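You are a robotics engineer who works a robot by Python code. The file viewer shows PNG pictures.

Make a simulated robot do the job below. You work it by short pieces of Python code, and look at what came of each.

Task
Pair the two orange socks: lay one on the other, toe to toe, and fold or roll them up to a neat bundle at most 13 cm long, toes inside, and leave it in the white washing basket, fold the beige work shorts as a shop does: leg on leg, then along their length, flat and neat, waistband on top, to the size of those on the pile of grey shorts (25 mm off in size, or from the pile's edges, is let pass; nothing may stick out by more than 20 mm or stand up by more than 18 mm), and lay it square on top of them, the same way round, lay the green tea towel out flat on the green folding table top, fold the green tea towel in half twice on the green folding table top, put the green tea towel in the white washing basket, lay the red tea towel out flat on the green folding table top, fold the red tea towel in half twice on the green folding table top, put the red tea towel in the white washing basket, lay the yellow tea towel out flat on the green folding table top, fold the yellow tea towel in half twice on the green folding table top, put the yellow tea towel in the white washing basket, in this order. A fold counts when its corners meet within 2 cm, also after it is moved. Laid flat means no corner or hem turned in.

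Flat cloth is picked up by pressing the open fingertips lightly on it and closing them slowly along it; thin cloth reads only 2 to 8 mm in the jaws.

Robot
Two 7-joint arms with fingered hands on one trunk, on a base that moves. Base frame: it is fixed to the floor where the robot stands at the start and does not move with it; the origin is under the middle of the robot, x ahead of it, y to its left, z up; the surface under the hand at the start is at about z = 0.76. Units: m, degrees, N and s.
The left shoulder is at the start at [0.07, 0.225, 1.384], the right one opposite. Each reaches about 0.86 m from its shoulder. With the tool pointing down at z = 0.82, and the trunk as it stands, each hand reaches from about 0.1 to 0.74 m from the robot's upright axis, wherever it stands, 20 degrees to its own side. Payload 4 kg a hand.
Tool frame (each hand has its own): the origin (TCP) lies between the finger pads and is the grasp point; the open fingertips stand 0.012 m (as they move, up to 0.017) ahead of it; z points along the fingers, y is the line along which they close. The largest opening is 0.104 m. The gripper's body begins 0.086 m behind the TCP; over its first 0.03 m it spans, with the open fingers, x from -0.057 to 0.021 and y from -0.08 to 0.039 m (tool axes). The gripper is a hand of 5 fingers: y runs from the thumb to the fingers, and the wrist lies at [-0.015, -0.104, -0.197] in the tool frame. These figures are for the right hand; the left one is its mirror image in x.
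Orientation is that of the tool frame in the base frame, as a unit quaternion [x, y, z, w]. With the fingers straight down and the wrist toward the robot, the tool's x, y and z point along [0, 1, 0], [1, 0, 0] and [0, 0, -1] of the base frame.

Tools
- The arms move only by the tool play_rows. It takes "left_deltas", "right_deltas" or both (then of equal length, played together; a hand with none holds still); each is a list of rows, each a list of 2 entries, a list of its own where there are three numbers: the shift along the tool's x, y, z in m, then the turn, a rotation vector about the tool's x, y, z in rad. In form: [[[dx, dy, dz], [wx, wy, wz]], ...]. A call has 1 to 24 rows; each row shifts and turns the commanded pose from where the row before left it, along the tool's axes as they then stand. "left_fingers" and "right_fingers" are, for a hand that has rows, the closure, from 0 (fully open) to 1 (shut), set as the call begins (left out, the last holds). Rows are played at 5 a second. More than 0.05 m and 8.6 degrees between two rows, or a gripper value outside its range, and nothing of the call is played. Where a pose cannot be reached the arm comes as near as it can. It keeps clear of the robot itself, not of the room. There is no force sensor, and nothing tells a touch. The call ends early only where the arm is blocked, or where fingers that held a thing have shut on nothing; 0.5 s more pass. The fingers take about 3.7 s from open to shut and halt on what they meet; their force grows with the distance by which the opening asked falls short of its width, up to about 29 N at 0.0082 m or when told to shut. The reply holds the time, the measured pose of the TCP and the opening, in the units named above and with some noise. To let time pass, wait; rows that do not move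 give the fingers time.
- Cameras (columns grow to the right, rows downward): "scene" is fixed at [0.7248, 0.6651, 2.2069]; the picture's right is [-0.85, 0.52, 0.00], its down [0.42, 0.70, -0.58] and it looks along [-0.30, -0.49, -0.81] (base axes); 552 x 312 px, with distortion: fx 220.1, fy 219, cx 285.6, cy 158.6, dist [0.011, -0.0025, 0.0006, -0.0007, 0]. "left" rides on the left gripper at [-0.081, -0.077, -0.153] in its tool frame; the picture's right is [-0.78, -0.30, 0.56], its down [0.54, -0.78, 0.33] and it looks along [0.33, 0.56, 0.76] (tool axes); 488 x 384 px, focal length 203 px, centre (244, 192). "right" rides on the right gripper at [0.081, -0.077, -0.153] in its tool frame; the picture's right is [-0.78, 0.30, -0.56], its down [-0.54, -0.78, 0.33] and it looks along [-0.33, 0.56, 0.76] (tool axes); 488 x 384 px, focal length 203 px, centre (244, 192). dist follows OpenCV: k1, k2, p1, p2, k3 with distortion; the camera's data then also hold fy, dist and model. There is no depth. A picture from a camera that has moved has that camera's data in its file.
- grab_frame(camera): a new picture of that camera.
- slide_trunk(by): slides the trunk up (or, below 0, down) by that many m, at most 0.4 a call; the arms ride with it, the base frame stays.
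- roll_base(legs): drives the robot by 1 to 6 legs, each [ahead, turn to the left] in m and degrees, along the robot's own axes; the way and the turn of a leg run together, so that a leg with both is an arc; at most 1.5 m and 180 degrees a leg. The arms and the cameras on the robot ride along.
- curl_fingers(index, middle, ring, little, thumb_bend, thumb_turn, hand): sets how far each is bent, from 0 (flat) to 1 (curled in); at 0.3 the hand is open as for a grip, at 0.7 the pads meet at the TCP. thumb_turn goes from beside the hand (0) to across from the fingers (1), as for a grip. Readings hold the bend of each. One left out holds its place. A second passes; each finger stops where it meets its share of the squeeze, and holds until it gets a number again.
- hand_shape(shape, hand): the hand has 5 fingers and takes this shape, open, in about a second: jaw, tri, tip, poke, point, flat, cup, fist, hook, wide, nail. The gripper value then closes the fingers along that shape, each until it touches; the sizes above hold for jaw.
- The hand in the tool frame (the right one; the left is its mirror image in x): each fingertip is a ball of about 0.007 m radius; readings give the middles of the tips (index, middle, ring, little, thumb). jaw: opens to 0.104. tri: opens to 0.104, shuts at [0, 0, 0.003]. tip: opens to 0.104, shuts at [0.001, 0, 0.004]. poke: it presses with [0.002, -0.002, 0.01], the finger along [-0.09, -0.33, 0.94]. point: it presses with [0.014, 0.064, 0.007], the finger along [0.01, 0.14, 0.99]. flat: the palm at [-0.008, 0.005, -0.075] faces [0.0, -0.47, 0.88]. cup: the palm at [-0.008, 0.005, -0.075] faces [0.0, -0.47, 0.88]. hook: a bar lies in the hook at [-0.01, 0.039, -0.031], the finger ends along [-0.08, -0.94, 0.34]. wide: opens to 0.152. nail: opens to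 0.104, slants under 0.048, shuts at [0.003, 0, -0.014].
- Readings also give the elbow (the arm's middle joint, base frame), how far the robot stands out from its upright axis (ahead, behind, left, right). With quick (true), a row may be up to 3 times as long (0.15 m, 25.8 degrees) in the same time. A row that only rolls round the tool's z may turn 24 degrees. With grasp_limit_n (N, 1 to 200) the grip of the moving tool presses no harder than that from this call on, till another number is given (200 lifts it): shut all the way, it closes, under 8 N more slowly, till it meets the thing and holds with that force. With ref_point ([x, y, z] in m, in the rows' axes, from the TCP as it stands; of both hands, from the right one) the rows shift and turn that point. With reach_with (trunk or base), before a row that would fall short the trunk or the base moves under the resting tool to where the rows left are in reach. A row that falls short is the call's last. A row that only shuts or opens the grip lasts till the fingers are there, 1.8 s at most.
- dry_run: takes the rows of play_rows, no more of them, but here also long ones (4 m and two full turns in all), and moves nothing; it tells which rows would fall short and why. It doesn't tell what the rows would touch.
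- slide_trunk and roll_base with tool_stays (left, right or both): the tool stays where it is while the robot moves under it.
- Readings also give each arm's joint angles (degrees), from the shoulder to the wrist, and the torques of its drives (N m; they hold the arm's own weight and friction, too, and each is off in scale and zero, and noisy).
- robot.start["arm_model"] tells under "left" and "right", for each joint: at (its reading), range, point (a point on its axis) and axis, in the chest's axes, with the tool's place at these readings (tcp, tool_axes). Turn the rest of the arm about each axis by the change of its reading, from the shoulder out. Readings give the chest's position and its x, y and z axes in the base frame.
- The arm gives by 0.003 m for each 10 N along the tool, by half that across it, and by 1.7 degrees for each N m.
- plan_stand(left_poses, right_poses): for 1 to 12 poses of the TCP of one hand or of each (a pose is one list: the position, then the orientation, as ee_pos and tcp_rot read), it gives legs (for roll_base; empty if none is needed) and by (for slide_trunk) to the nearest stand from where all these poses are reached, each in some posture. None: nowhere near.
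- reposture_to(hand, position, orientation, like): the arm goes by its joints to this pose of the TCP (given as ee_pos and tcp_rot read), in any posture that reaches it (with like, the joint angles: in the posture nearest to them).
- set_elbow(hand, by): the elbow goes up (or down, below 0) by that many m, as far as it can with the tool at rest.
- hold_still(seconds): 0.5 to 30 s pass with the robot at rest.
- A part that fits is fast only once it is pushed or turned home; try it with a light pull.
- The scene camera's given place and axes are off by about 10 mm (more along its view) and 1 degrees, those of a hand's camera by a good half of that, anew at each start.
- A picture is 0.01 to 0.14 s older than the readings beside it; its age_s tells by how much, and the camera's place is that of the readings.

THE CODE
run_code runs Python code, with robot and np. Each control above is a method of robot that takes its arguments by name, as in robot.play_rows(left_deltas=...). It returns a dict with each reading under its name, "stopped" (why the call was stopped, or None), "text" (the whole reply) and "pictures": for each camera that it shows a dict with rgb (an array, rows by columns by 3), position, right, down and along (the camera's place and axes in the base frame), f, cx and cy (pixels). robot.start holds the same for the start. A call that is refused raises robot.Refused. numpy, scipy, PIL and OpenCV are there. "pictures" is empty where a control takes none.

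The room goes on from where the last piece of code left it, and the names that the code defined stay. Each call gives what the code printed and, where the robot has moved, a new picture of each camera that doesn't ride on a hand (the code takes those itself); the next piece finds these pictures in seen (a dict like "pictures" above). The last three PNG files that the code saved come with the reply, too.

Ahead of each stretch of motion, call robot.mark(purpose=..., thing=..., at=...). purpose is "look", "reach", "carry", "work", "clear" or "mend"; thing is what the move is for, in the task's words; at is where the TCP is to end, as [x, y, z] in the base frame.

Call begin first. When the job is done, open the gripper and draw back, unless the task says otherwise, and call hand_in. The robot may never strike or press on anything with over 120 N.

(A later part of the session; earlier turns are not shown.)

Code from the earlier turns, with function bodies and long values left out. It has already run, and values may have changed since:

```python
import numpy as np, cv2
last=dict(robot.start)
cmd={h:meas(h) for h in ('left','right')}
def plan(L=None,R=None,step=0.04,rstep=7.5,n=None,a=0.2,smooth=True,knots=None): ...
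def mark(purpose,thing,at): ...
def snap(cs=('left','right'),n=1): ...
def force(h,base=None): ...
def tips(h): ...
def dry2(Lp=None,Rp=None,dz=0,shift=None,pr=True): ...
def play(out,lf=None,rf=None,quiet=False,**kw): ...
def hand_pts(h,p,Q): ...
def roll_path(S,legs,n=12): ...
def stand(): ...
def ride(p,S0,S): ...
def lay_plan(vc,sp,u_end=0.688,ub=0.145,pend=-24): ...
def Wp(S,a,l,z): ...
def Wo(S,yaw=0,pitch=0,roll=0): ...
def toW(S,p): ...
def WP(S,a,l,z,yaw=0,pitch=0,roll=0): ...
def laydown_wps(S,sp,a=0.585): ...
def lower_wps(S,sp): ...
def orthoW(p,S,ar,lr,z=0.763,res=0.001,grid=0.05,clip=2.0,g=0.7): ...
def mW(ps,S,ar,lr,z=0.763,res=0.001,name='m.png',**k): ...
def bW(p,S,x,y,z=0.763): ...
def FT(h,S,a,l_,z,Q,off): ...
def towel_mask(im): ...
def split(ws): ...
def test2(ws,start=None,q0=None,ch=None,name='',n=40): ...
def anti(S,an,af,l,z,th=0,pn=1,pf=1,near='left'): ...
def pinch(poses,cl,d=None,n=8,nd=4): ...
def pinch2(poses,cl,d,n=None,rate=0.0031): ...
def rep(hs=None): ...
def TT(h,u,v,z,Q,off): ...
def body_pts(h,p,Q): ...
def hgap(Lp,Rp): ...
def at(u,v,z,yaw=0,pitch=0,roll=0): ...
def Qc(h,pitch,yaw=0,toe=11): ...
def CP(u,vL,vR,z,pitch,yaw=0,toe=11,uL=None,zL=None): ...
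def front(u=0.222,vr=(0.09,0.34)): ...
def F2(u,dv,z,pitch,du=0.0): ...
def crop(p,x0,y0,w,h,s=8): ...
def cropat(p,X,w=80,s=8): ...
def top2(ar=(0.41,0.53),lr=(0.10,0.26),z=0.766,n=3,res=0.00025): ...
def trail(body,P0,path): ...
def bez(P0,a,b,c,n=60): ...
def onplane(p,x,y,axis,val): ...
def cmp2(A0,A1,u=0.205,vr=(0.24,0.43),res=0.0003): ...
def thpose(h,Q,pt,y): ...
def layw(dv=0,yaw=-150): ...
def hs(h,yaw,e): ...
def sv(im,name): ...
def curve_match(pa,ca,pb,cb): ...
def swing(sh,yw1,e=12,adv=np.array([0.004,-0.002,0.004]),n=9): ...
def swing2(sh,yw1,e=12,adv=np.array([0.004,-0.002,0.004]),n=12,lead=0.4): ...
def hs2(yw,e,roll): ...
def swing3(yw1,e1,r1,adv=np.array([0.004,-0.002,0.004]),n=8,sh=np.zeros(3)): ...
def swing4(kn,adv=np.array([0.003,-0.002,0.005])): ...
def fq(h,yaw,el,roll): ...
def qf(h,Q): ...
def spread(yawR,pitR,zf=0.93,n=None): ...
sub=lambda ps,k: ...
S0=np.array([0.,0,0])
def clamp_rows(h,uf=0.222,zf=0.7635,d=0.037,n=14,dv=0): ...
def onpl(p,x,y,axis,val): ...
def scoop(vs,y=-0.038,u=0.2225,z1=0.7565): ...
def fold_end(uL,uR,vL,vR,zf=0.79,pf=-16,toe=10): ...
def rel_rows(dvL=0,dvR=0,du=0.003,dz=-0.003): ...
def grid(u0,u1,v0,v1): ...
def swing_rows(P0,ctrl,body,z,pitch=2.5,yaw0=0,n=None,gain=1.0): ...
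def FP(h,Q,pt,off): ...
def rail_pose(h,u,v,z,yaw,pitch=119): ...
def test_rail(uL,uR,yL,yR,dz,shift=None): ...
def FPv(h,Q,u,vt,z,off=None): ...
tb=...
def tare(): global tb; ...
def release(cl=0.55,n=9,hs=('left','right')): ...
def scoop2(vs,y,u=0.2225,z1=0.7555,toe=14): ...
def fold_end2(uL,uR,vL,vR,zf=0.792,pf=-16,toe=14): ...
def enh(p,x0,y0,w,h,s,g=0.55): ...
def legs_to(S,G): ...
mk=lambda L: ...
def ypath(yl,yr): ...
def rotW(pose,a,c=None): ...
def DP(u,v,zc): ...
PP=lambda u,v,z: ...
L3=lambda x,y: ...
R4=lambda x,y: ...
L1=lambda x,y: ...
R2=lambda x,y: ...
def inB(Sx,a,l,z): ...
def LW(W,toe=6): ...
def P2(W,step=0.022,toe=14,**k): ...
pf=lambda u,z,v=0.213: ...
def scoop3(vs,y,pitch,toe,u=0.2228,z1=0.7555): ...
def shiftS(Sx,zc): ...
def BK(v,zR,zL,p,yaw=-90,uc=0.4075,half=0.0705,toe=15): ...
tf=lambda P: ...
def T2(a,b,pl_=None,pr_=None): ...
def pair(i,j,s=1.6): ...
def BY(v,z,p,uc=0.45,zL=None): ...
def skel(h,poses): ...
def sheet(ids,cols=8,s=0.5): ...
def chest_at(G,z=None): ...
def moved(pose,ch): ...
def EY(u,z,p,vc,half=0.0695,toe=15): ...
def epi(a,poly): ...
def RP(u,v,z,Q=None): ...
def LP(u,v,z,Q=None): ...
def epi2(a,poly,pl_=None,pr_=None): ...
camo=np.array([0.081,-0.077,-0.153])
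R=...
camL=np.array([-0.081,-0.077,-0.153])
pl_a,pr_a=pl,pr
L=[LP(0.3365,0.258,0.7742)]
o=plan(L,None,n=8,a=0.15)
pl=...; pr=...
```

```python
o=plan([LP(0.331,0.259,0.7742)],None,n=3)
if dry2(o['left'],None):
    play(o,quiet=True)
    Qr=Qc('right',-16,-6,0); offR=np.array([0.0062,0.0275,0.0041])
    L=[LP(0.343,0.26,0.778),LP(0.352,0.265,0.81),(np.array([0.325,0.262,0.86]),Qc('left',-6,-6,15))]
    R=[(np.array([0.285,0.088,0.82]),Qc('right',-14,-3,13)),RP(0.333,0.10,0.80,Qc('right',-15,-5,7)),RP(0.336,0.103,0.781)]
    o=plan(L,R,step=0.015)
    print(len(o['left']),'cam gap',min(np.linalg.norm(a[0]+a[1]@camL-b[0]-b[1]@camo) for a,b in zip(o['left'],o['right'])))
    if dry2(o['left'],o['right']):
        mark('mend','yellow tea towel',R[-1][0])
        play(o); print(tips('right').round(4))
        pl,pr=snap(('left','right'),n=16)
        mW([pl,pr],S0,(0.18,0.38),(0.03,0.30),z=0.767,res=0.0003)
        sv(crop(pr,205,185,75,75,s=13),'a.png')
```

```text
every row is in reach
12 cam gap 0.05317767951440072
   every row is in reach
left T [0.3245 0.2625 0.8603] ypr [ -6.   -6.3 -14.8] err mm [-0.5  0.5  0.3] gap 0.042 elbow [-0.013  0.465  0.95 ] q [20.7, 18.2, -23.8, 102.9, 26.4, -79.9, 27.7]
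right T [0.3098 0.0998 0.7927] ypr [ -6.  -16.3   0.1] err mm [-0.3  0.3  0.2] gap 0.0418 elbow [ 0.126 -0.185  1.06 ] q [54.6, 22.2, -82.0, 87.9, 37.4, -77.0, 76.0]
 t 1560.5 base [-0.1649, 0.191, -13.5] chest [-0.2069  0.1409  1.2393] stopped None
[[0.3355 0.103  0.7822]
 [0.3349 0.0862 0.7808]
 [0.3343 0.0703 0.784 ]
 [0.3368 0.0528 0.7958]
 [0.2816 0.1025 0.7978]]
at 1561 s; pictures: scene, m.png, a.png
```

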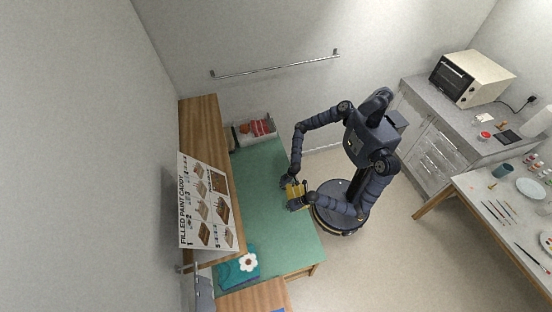

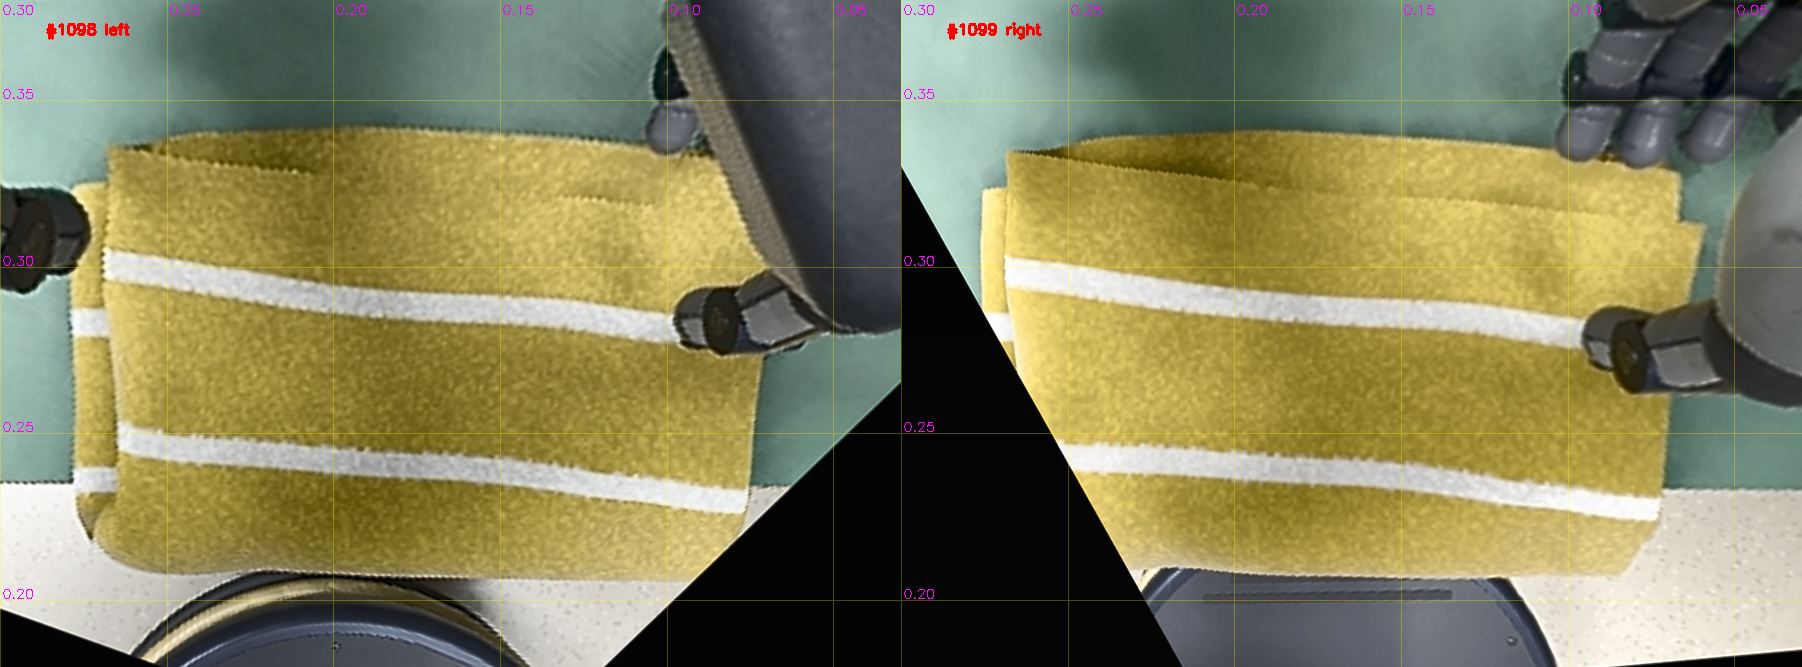

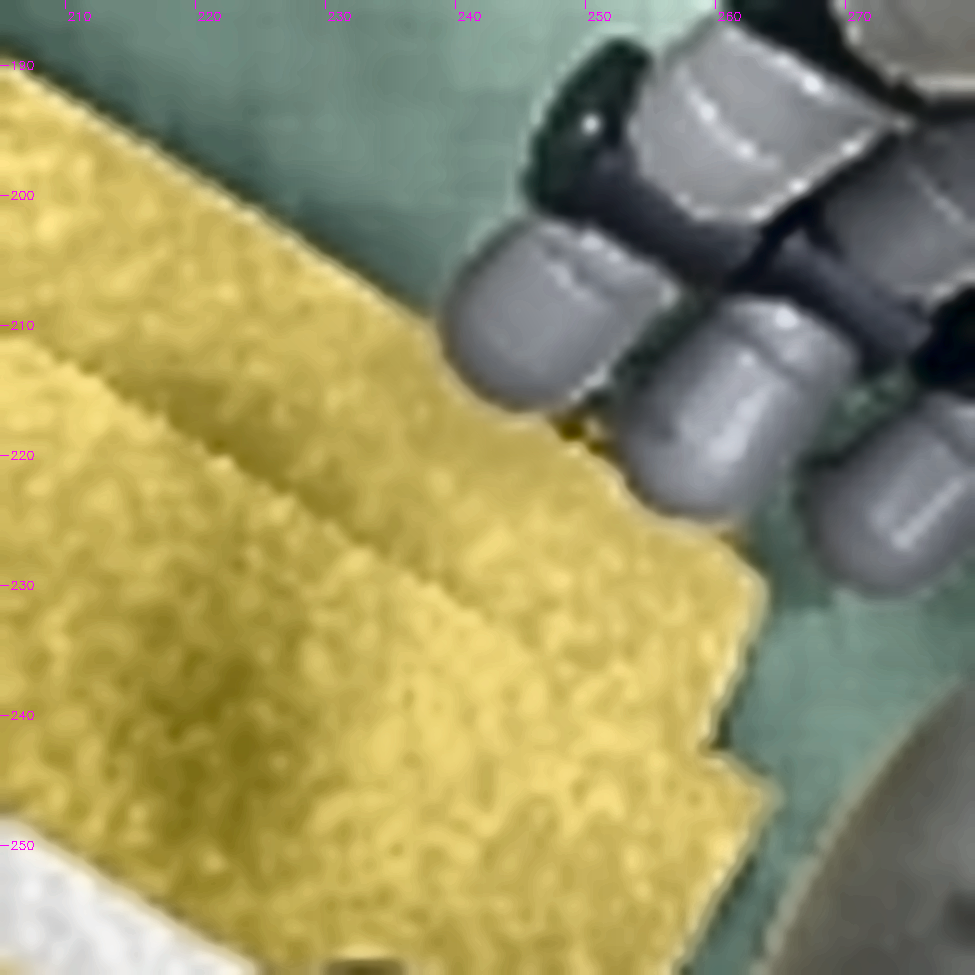

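```python
pl_a,pr_a=pl,pr
Qr=Qc('right',-16,-6,-2); offR=np.array(last['right_fingertips'][0])
o=plan(None,[RP(0.3345,0.103,0.7693)],n=4,a=0.1)
if dry2(None,o['right']):
    mark('mend','yellow tea towel',RP(0.324,0.102,0.7693)[0])
    tare(); play(o,quiet=True); print(tips('right').round(4),force('right',tb['right']).round(1))
    o=plan(None,[RP(0.324,0.102,0.7693)],n=6,a=0.1)
    play(o,quiet=True); print(tips('right').round(4),force('right',tb['right']).round(1))
    pl,pr=snap(('left','right'),n=16)
    mW([pr_a,pr],S0,(0.18,0.38),(0.03,0.30),z=0.767,res=0.0003)
    sv(crop(pr,205,185,75,75,s=13),'a.png')
```

```text
every row is in reach
[[0.3344 0.1038 0.769 ]
 [0.3333 0.087  0.7695]
 [0.3339 0.071  0.7729]
 [0.3367 0.0539 0.7852]
 [0.2807 0.1029 0.7857]] [-0.4  0.4 -3. ]
[[0.3249 0.102  0.7698]
 [0.3231 0.0855 0.7697]
 [0.3237 0.0693 0.7734]
 [0.3264 0.0523 0.7858]
 [0.2704 0.1012 0.7862]] [-1.2 -0.4 -3.7]
at 1564 s; pictures: scene, m.png, a.png
```

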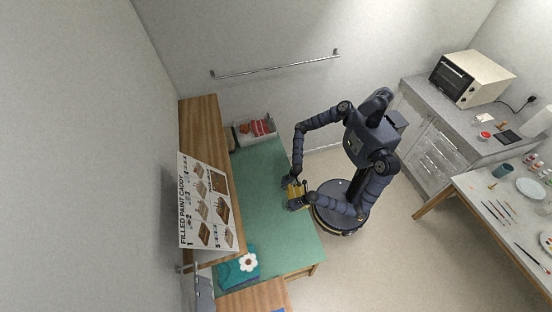

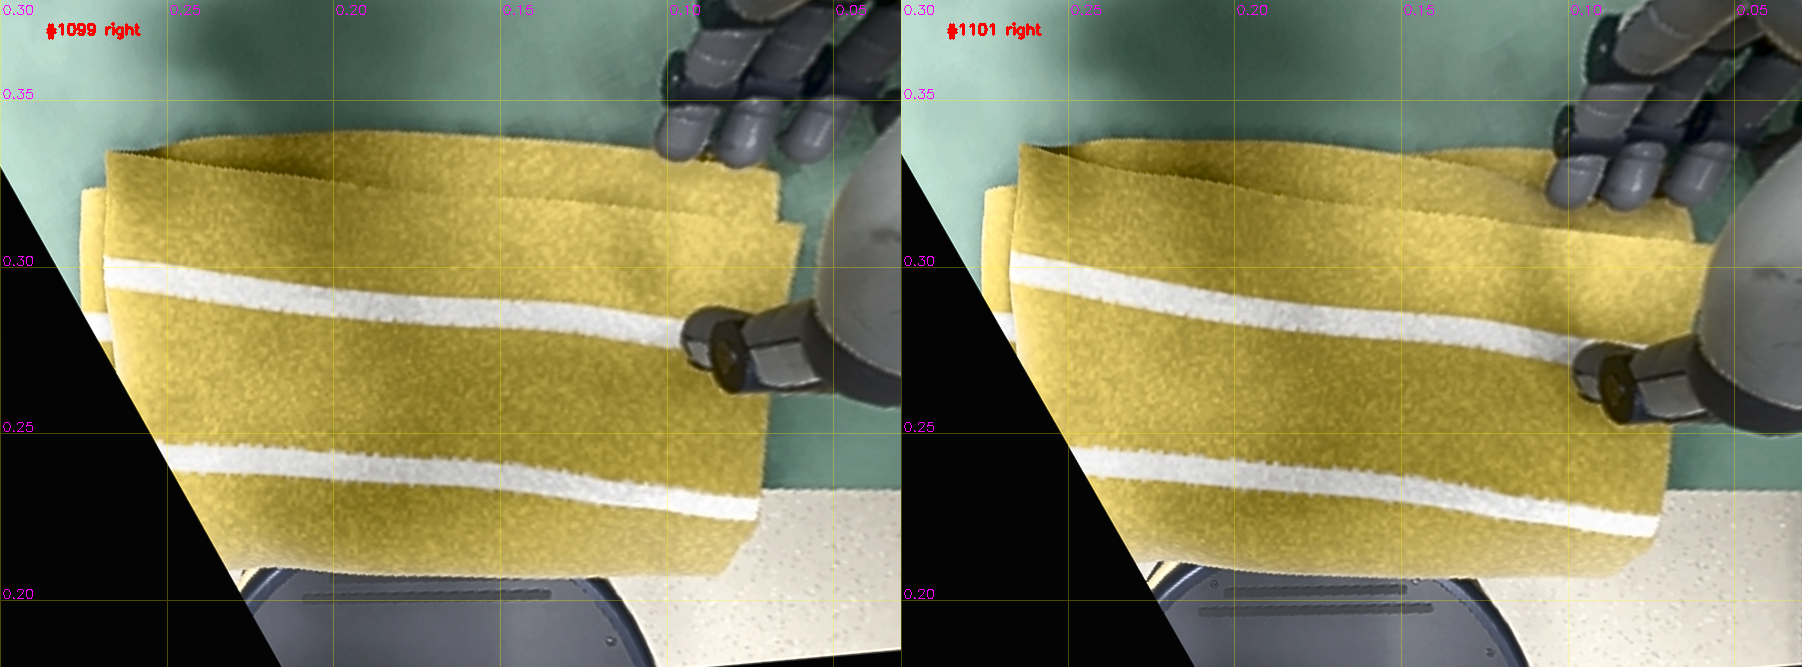

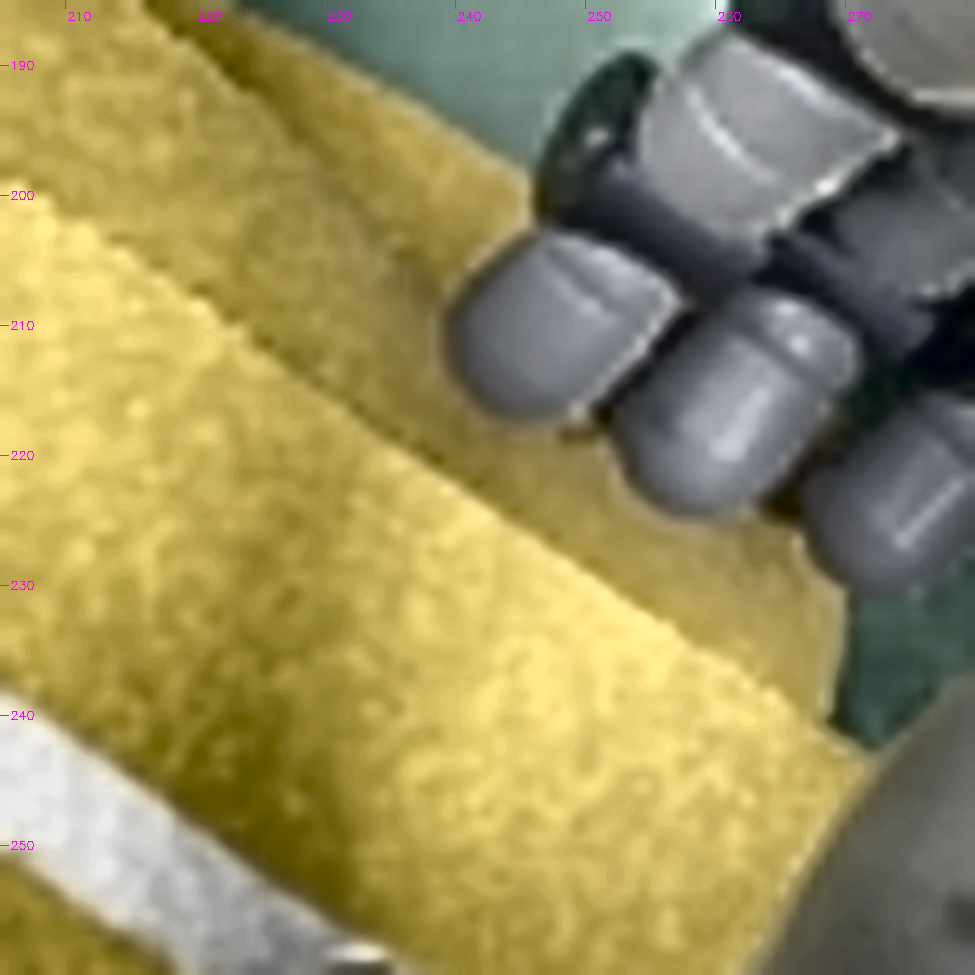

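```python
o=plan(None,[RP(0.3265,0.1025,0.776),RP(0.3335,0.105,0.778)],step=0.005)
if dry2(None,o['right']):
    play(o,quiet=True); print(tips('right').round(4))
    pl,pr=snap(('left','right'),n=16)
    mW([pl,pr],S0,(0.28,0.36),(0.04,0.18),z=0.765,res=0.00016)
```

```text
every row is in reach
[[0.3336 0.1047 0.777 ]
 [0.3318 0.0882 0.7769]
 [0.3324 0.0721 0.7806]
 [0.3352 0.055  0.7929]
 [0.2792 0.104  0.7936]]
at 1565 s; pictures: scene, m.png
```

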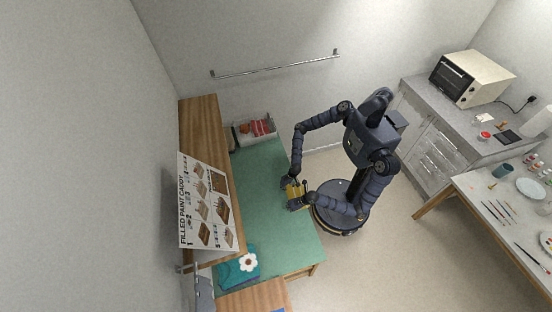

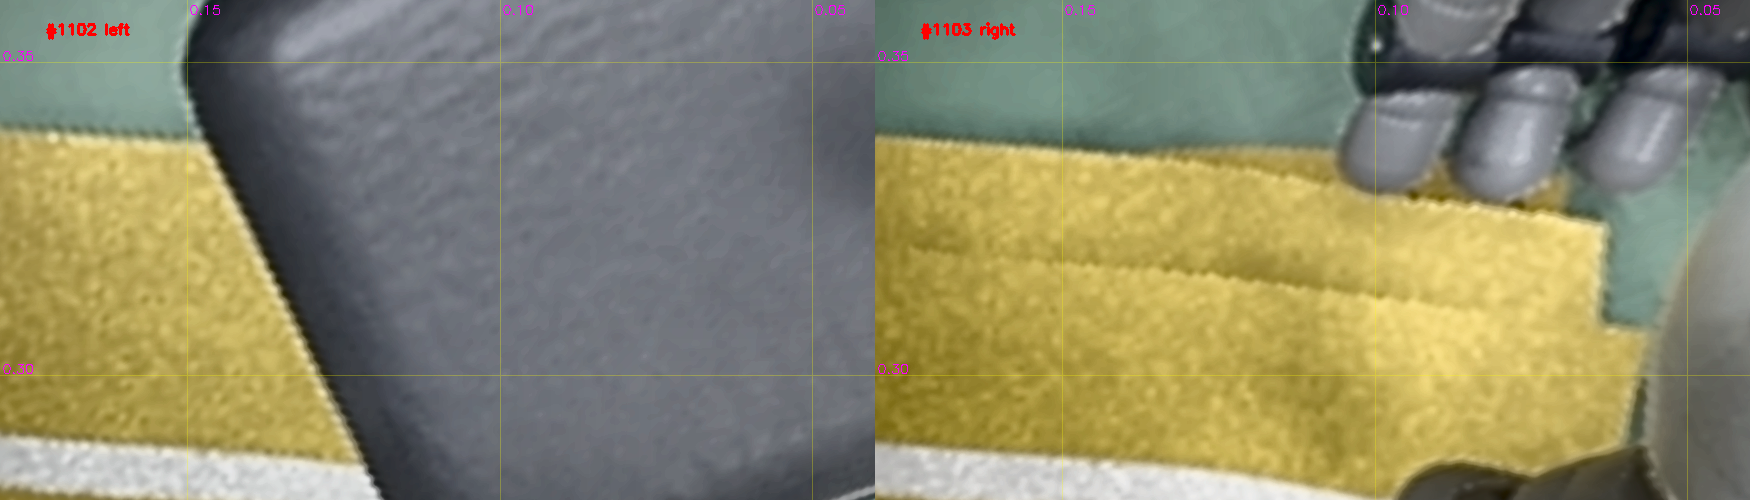

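```python
pl_a,pr_a=pl,pr
o=plan(None,[RP(0.315,0.098,0.783),RP(0.297,0.092,0.782),RP(0.293,0.091,0.7722)],step=0.01)
if dry2(None,o['right']):
    mark('mend','yellow tea towel',RP(0.303,0.098,0.7722)[0])
    tare(); play(o,quiet=True); print(tips('right').round(4),force('right',tb['right']).round(1))
    o=plan(None,[RP(0.303,0.098,0.7722)],n=6,a=0.1)
    play(o,quiet=True); print(tips('right').round(4),force('right',tb['right']).round(1))
    pr,=snap(('right',),n=16)
    mW([pr_a,pr],S0,(0.18,0.38),(0.03,0.30),z=0.767,res=0.0003)
```

```text
every row is in reach
[[0.2934 0.0906 0.7718]
 [0.2917 0.0741 0.7717]
 [0.2923 0.058  0.7755]
 [0.295  0.0409 0.7878]
 [0.2391 0.0899 0.7883]] [-3.5 -1.1  0. ]
[[0.3016 0.0981 0.7716]
 [0.301  0.0815 0.7722]
 [0.3016 0.0653 0.7759]
 [0.3044 0.0483 0.7882]
 [0.2485 0.0973 0.7889]] [-2.6 -1.5  0.7]
at 1569 s; pictures: scene, m.png
```

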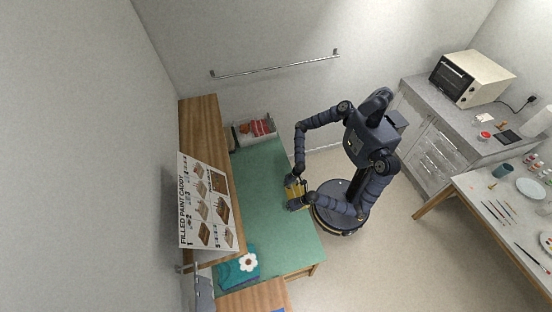

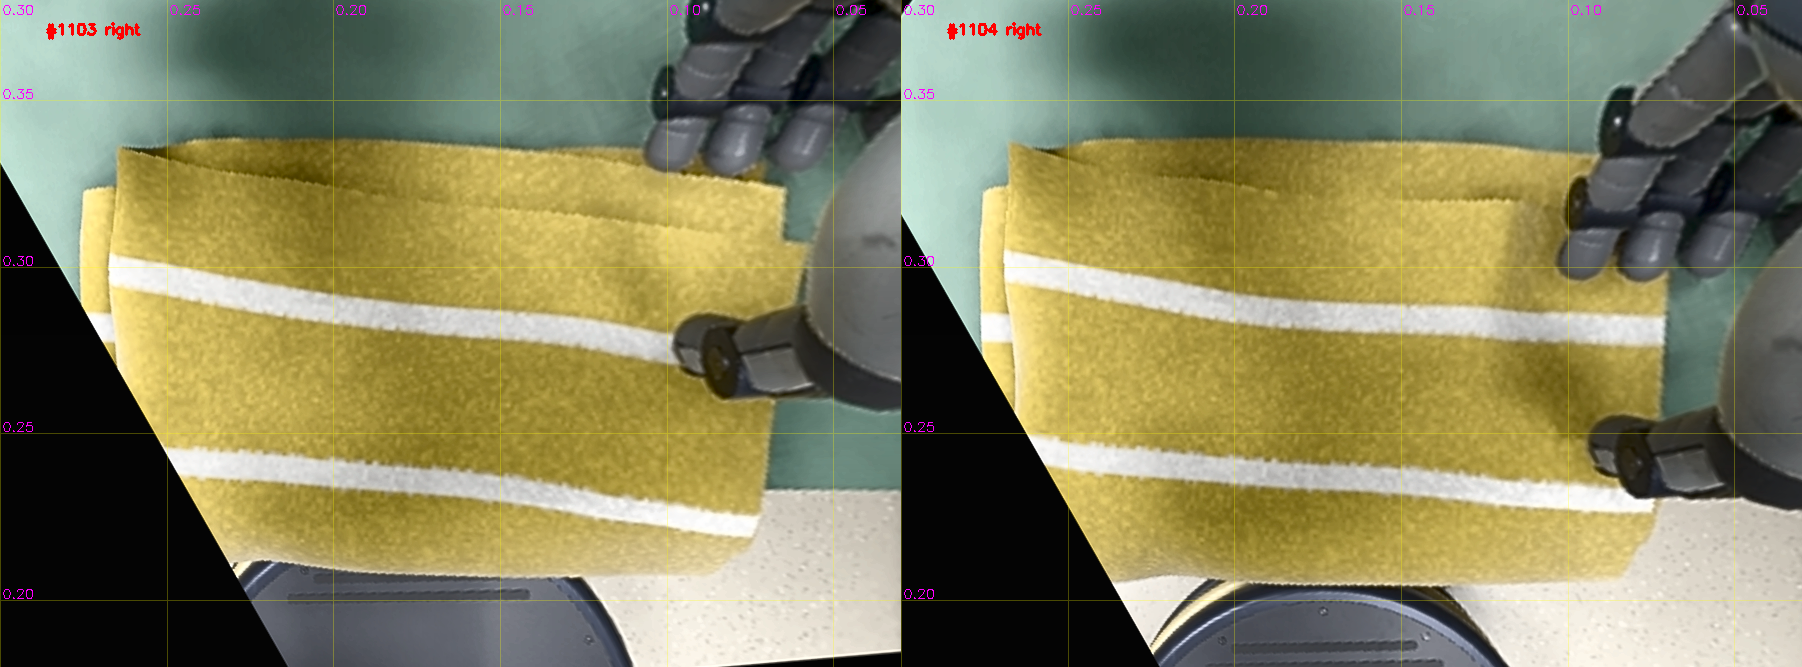

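```python
pr_a=pr
o=plan(None,[RP(0.310,0.1005,0.7724)],n=4,a=0.1)
if dry2(None,o['right']):
    play(o,quiet=True)
    R=[(cmd['right'][0]+[0,0,0.02],cmd['right'][1]),(np.array([0.275,0.075,0.84]),Qc('right',-3,0,10)),(np.array([0.26,0.07,0.852]),Qc('right',8,0,14))]
    L=[(np.array([0.305,0.255,0.86]),Qc('left',0,-3,15)),(np.array([0.275,0.245,0.856]),Qc('left',8,0,15))]
    o=plan(L,R,step=0.02)
    print(len(o['left']),'cam gap',min(np.linalg.norm(a[0]+a[1]@camL-b[0]-b[1]@camo) for a,b in zip(o['left'],o['right'])))
    if dry2(o['left'],o['right']):
        mark('reach','yellow tea towel',R[-1][0])
        play(o)
        pl,pr=snap(('left','right'),n=20)
        mW([pl,pr],S0,(0.18,0.38),(0.03,0.30),z=0.767,res=0.0003)
        sv(pair(pr['id'],pl['id'],2),'a.png')
```

```text
every row is in reach
7 cam gap 0.06965258385971085
   every row is in reach
left T [0.2752 0.2452 0.8564] ypr [  0.1   8.1 -15. ] err mm [0.2 0.2 0.4] gap 0.042 elbow [-0.105  0.462  0.924] q [3.3, 18.1, -25.4, 118.8, 6.5, -67.2, 36.6]
right T [0.2595 0.0695 0.8523] ypr [ 0.1  7.8 14.3] err mm [-0.5 -0.5  0.3] gap 0.0416 elbow [ 0.052 -0.292  1.062] q [45.2, 43.3, -83.4, 120.7, 5.1, -66.9, 93.2]
 t 1571.5 base [-0.1648, 0.191, -13.5] chest [-0.2065  0.141   1.239 ] stopped None
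at 1571 s; pictures: scene, m.png, a.png
```

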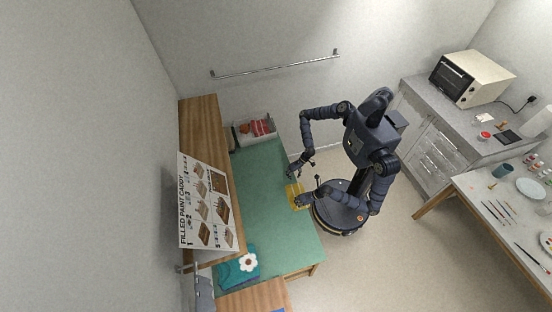

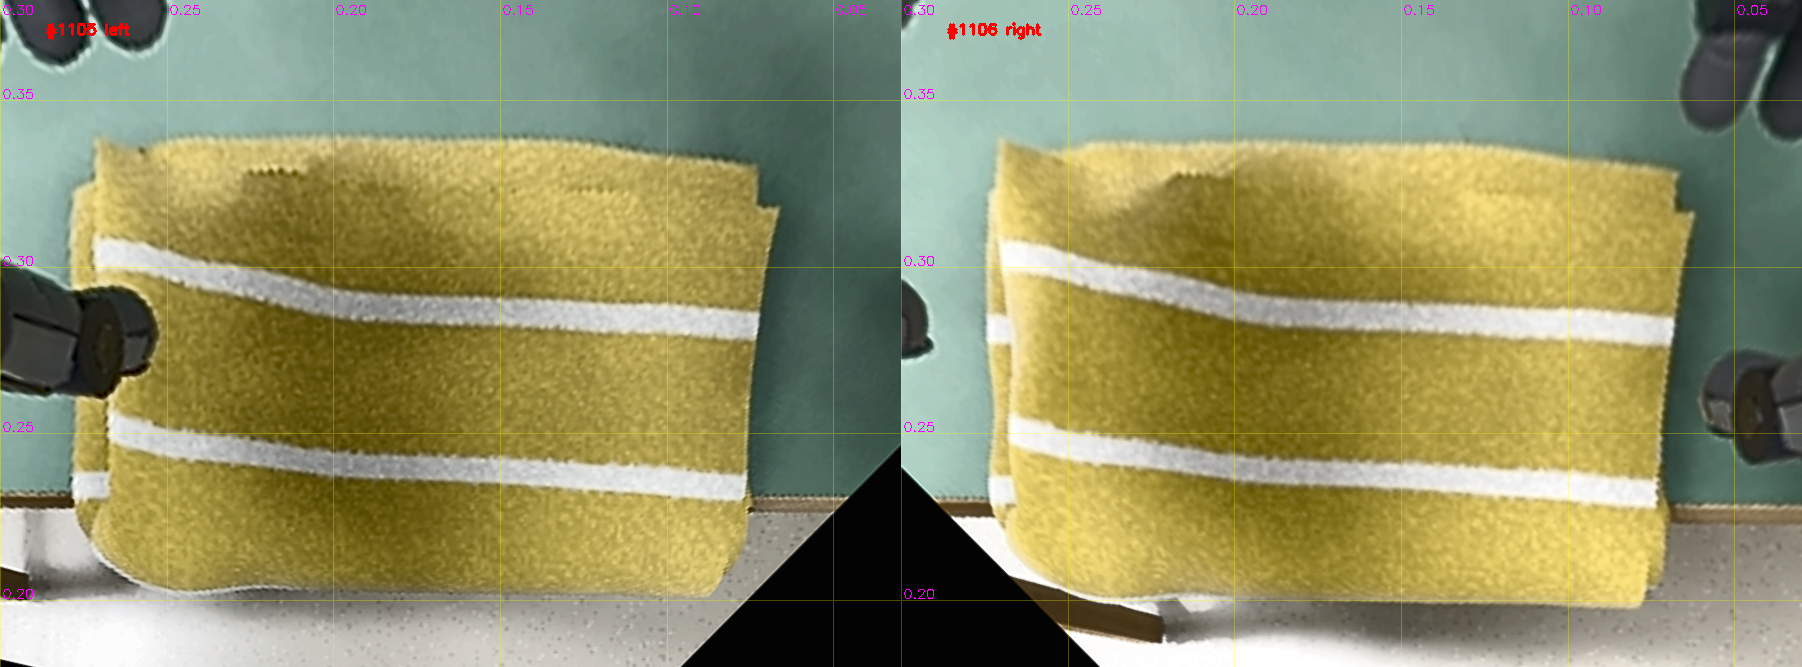

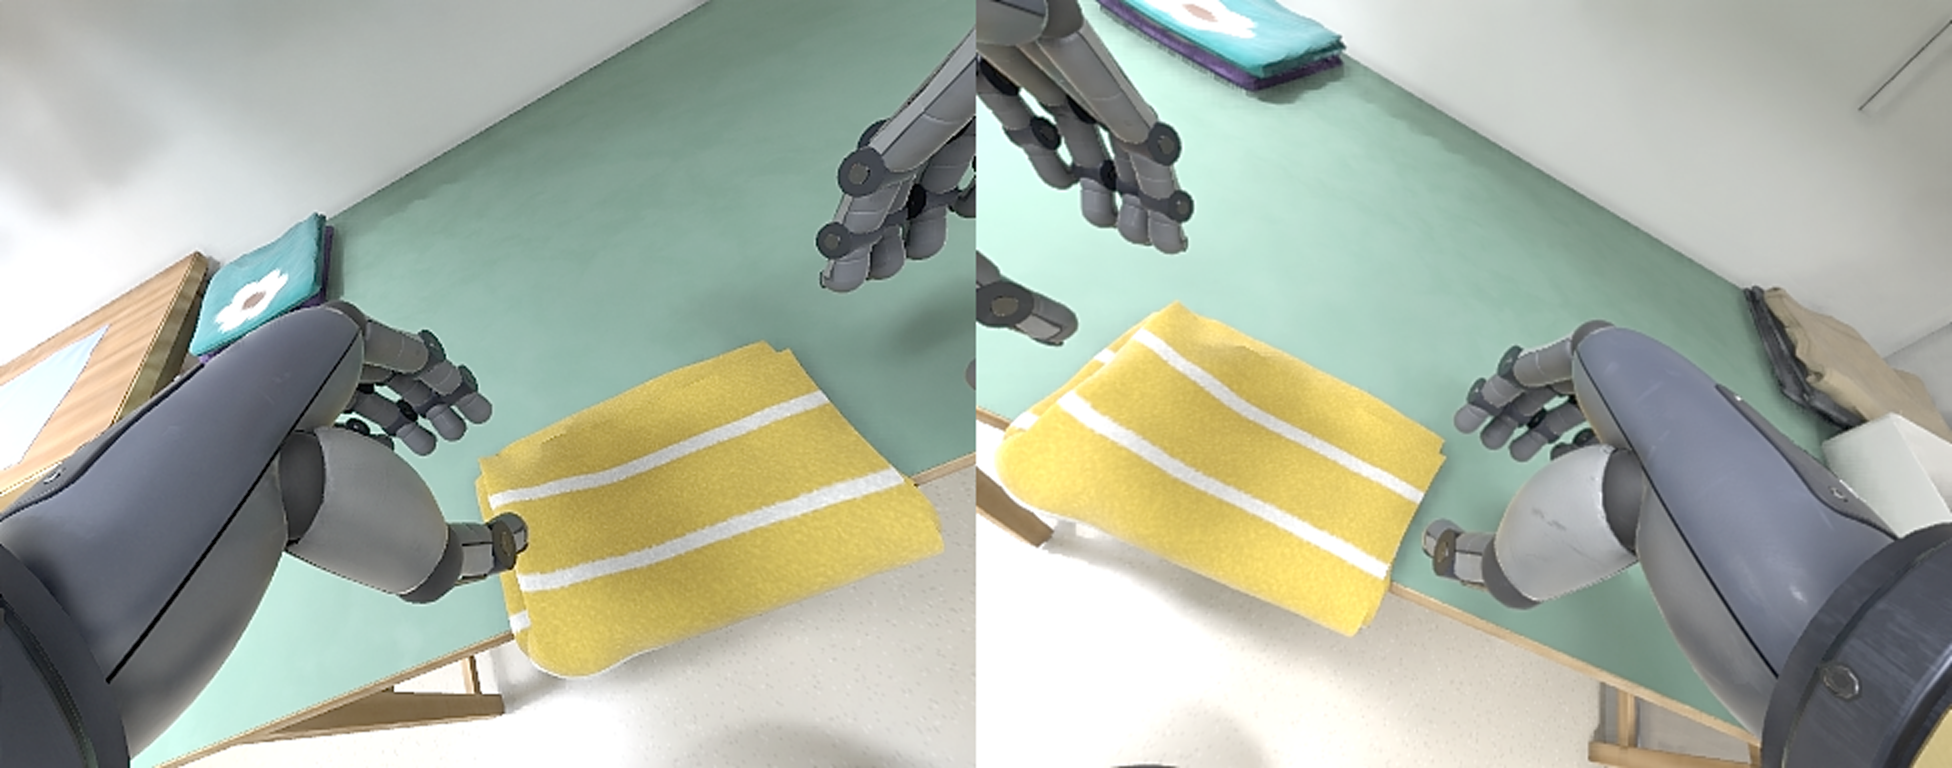

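```python
pl_a,pr_a=pl,pr
R=[RP(0.30,0.09,0.81,Qc('right',-8,-4,6)),RP(0.298,0.094,0.782),RP(0.297,0.094,0.7712)]
L=[(np.array([0.275,0.275,0.86]),Qc('left',10,0,18))]
o=plan(L,R,step=0.016)
print(len(o['left']),'cam gap',min(np.linalg.norm(a[0]+a[1]@camL-b[0]-b[1]@camo) for a,b in zip(o['left'],o['right'])))
if dry2(o['left'],o['right']):
    mark('mend','yellow tea towel',RP(0.309,0.099,0.7712)[0])
    play(o,quiet=True); print(tips('right').round(4))
    o=plan(None,[RP(0.309,0.099,0.7712)],n=6,a=0.1)
    play(o,quiet=True); print(tips('right').round(4))
    pl,pr=snap(('left','right'),n=16)
    mW([pl,pr],S0,(0.18,0.38),(0.03,0.30),z=0.767,res=0.0003)
```

```text
6 cam gap 0.0871207174074298
   every row is in reach
[[0.2982 0.0949 0.7717]
 [0.2963 0.0778 0.7717]
 [0.2969 0.0617 0.7755]
 [0.2996 0.0446 0.7879]
 [0.2436 0.0935 0.788 ]]
[[0.3088 0.0994 0.7711]
 [0.3068 0.0823 0.7712]
 [0.3075 0.0662 0.775 ]
 [0.3102 0.0492 0.7875]
 [0.2542 0.0981 0.7875]]
at 1575 s; pictures: scene, m.png
```

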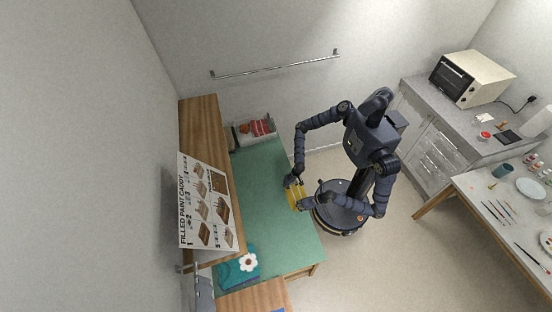

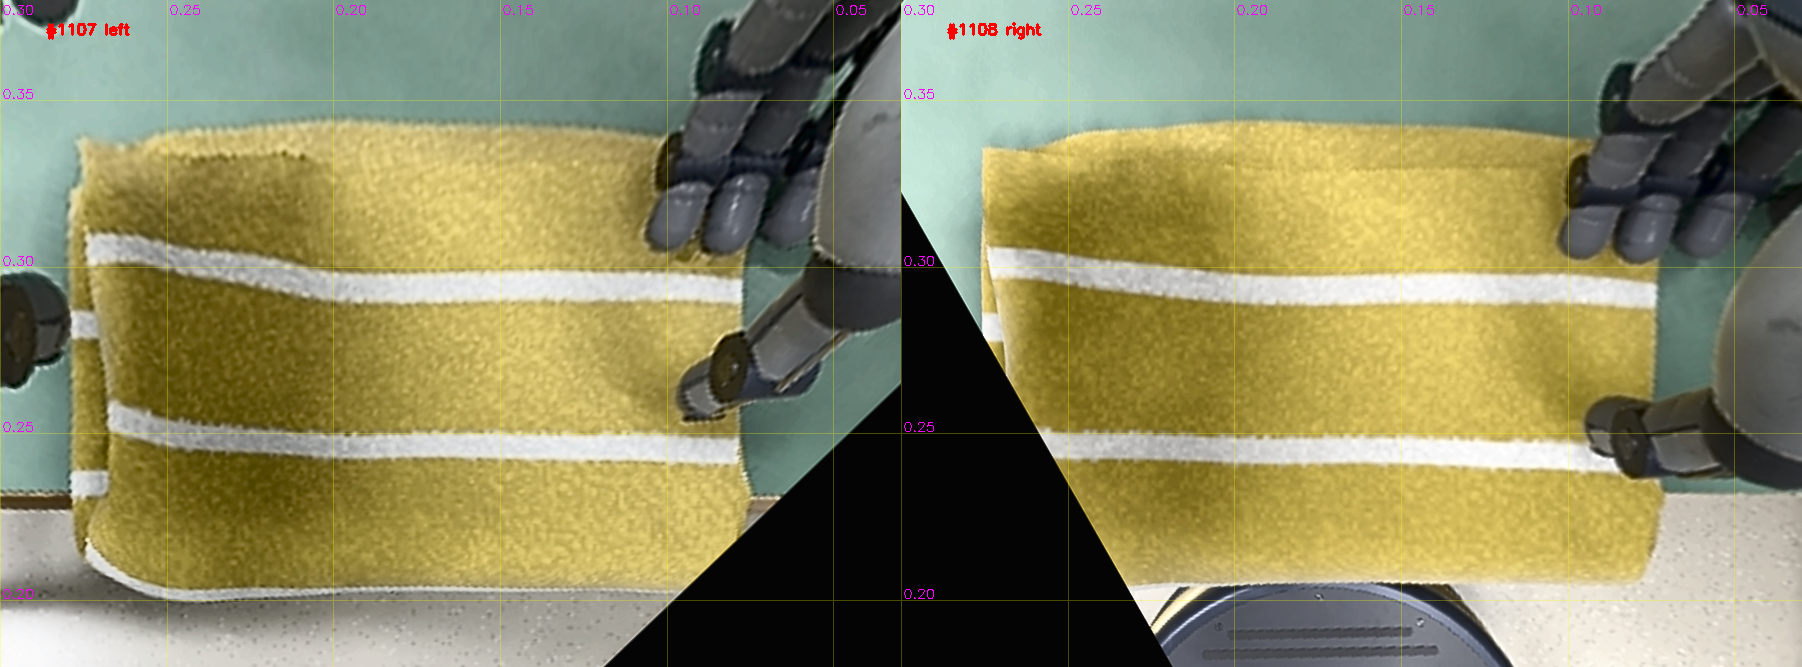

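```python
R=[(cmd['right'][0]+[0,0,0.02],cmd['right'][1]),(np.array([0.275,0.075,0.84]),Qc('right',-3,0,10)),(np.array([0.255,0.07,0.852]),Qc('right',12,0,14))]
L=[(np.array([0.26,0.25,0.856]),Qc('left',14,0,15))]
o=plan(L,R,step=0.02)
print(len(o['left']),'cam gap',min(np.linalg.norm(a[0]+a[1]@camL-b[0]-b[1]@camo) for a,b in zip(o['left'],o['right'])))
if dry2(o['left'],o['right']):
    mark('reach','yellow tea towel',R[-1][0])
    play(o)
    pl,pr=snap(('left','right'),n=20)
    mW([pl,pr],S0,(0.18,0.38),(0.03,0.30),z=0.767,res=0.0003)
    mW([pl,pr],S0,(0.29,0.36),(0.04,0.15),z=0.767,res=0.00013,name='a.png')
```

```text
8 cam gap 0.09978256290699364
   every row is in reach
left T [0.2598 0.2499 0.8564] ypr [ -0.   13.7 -14.9] err mm [-0.2 -0.1  0.4] gap 0.042 elbow [-0.143  0.466  0.925] q [-3.4, 18.9, -24.5, 122.2, 1.5, -59.5, 36.4]
right T [0.2548 0.0698 0.8525] ypr [-0.3 12.  14.1] err mm [-0.2 -0.2  0.5] gap 0.042 elbow [ 0.041 -0.292  1.052] q [41.8, 43.3, -83.3, 121.9, -2.7, -67.8, 94.9]
 t 1577.0 base [-0.1648, 0.191, -13.5] chest [-0.2068  0.1409  1.2398] stopped None
at 1577 s; pictures: scene, m.png, a.png
```

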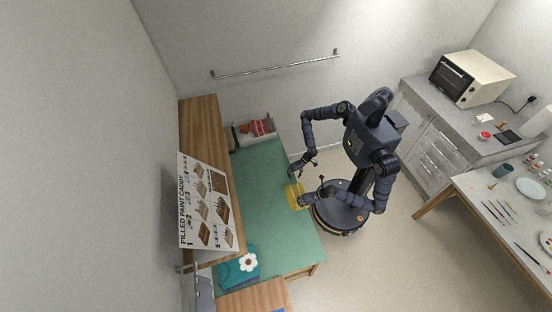

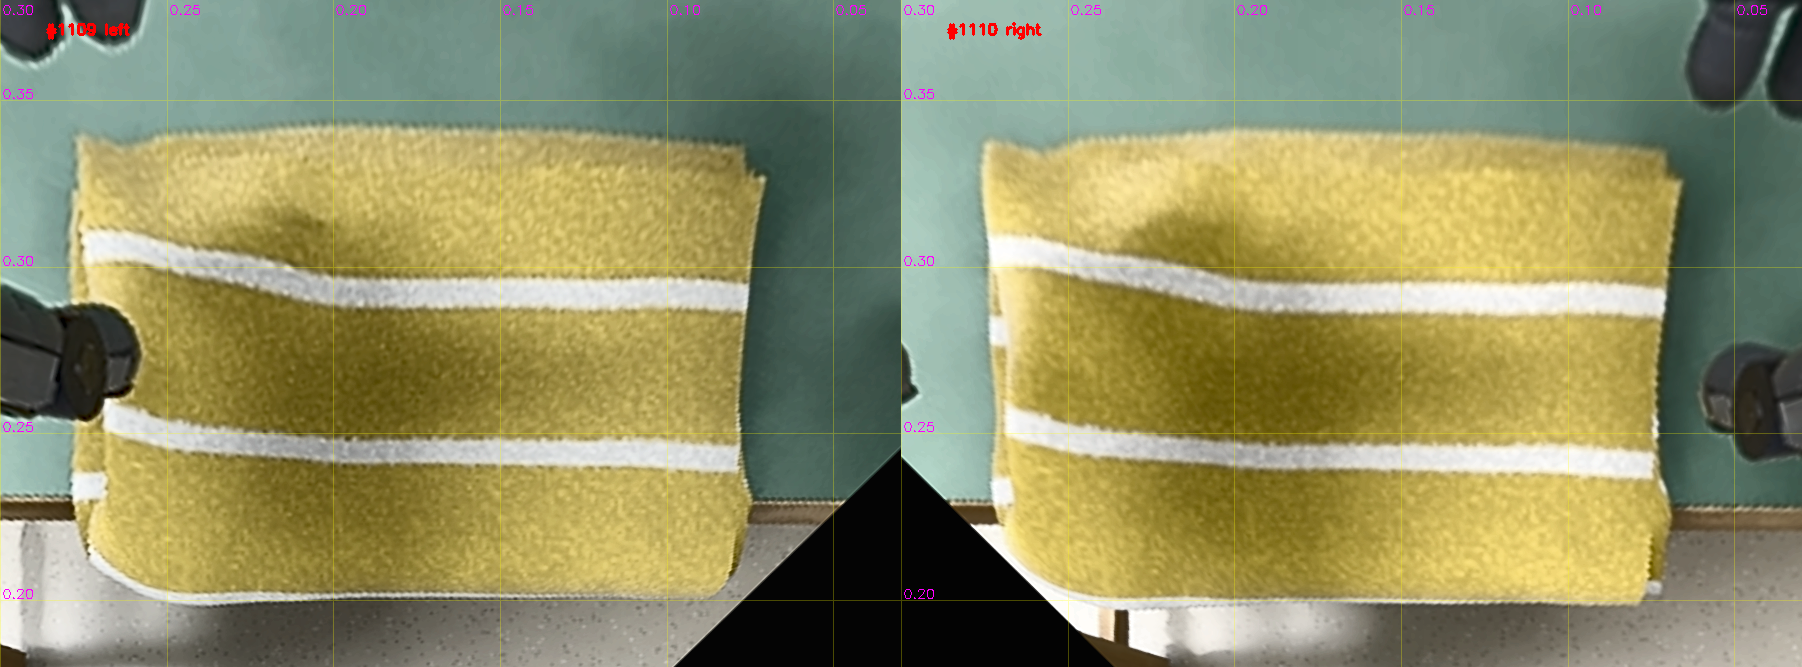

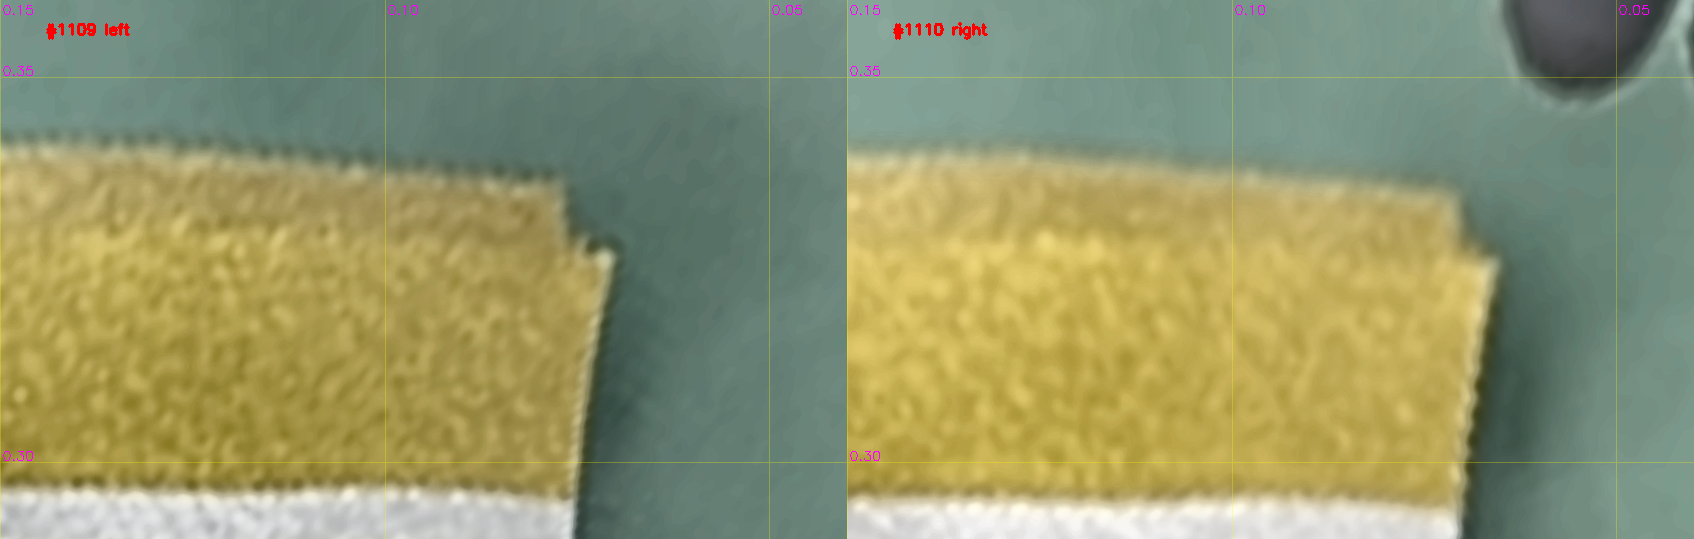

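```python
vc=0.174
wp=[EY(0.20,0.852,45,vc-0.004,half=0.078),EY(0.167,0.80,69,vc,half=0.071),EY(0.19,0.773,76,vc,half=0.069),EY(0.220,0.778,77,vc,half=0.069),EY(0.2275,0.7925,77,vc,half=0.069)]
o=plan([w[0] for w in wp],[w[1] for w in wp],step=0.02,rstep=7)
print(len(o['left']),'cam gap',min(np.linalg.norm(a[0]+a[1]@camL-b[0]-b[1]@camo) for a,b in zip(o['left'],o['right'])))
th=np.array([p+Q@np.array([0,-0.037,0.003]) for p,Q in o['right']]); print(th[::2,[0,2]].round(3).tolist(), th[:,0][th[:,2]<0.77].max())
if dry2(o['left'],o['right']):
    mark('reach','yellow tea towel',wp[-1][1][0])
    play(o,lf=0.45,rf=0.45)
    print(tips('left').round(4),tips('right').round(4))
    pl,pr=snap(('left','right'),n=4)
    sv(pair(pr['id'],pl['id'],2),'a.png')
```

```text
26 cam gap 0.06071864394254227
[[0.219, 0.841], [0.215, 0.84], [0.206, 0.836], [0.197, 0.832], [0.188, 0.829], [0.18, 0.825], [0.172, 0.821], [0.164, 0.808], [0.157, 0.787], [0.156, 0.765], [0.183, 0.736], [0.214, 0.741], [0.221, 0.754]] 0.22200031861909403
   every row is in reach
left T [0.2273 0.2432 0.7928] ypr [ -0.6  77.1 -14.4] err mm [-0.2  0.2  0.3] gap 0.0568 elbow [-0.197  0.428  0.919] q [-12.8, 12.5, -30.5, 74.2, 21.4, 59.4, -11.8]
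right T [0.227  0.1045 0.7927] ypr [ 1.  76.4 14. ] err mm [-0.5 -0.5  0.2] gap 0.0576 elbow [-0.017 -0.185  0.947] q [22.0, 21.8, -98.1, 72.1, -96.5, -90.5, 137.6]
 t 1584.3 base [-0.1649, 0.191, -13.5] chest [-0.207   0.1409  1.2389] stopped None
[[0.2371 0.2356 0.8269]
 [0.2417 0.2526 0.8252]
 [0.2427 0.2697 0.8264]
 [0.2355 0.2885 0.8296]
 [0.2219 0.2422 0.7565]] [[0.2376 0.1114 0.8264]
 [0.2422 0.0953 0.8264]
 [0.243  0.079  0.8266]
 [0.2354 0.061  0.8304]
 [0.2213 0.1054 0.7553]]
at 1584 s; pictures: scene, a.png
```

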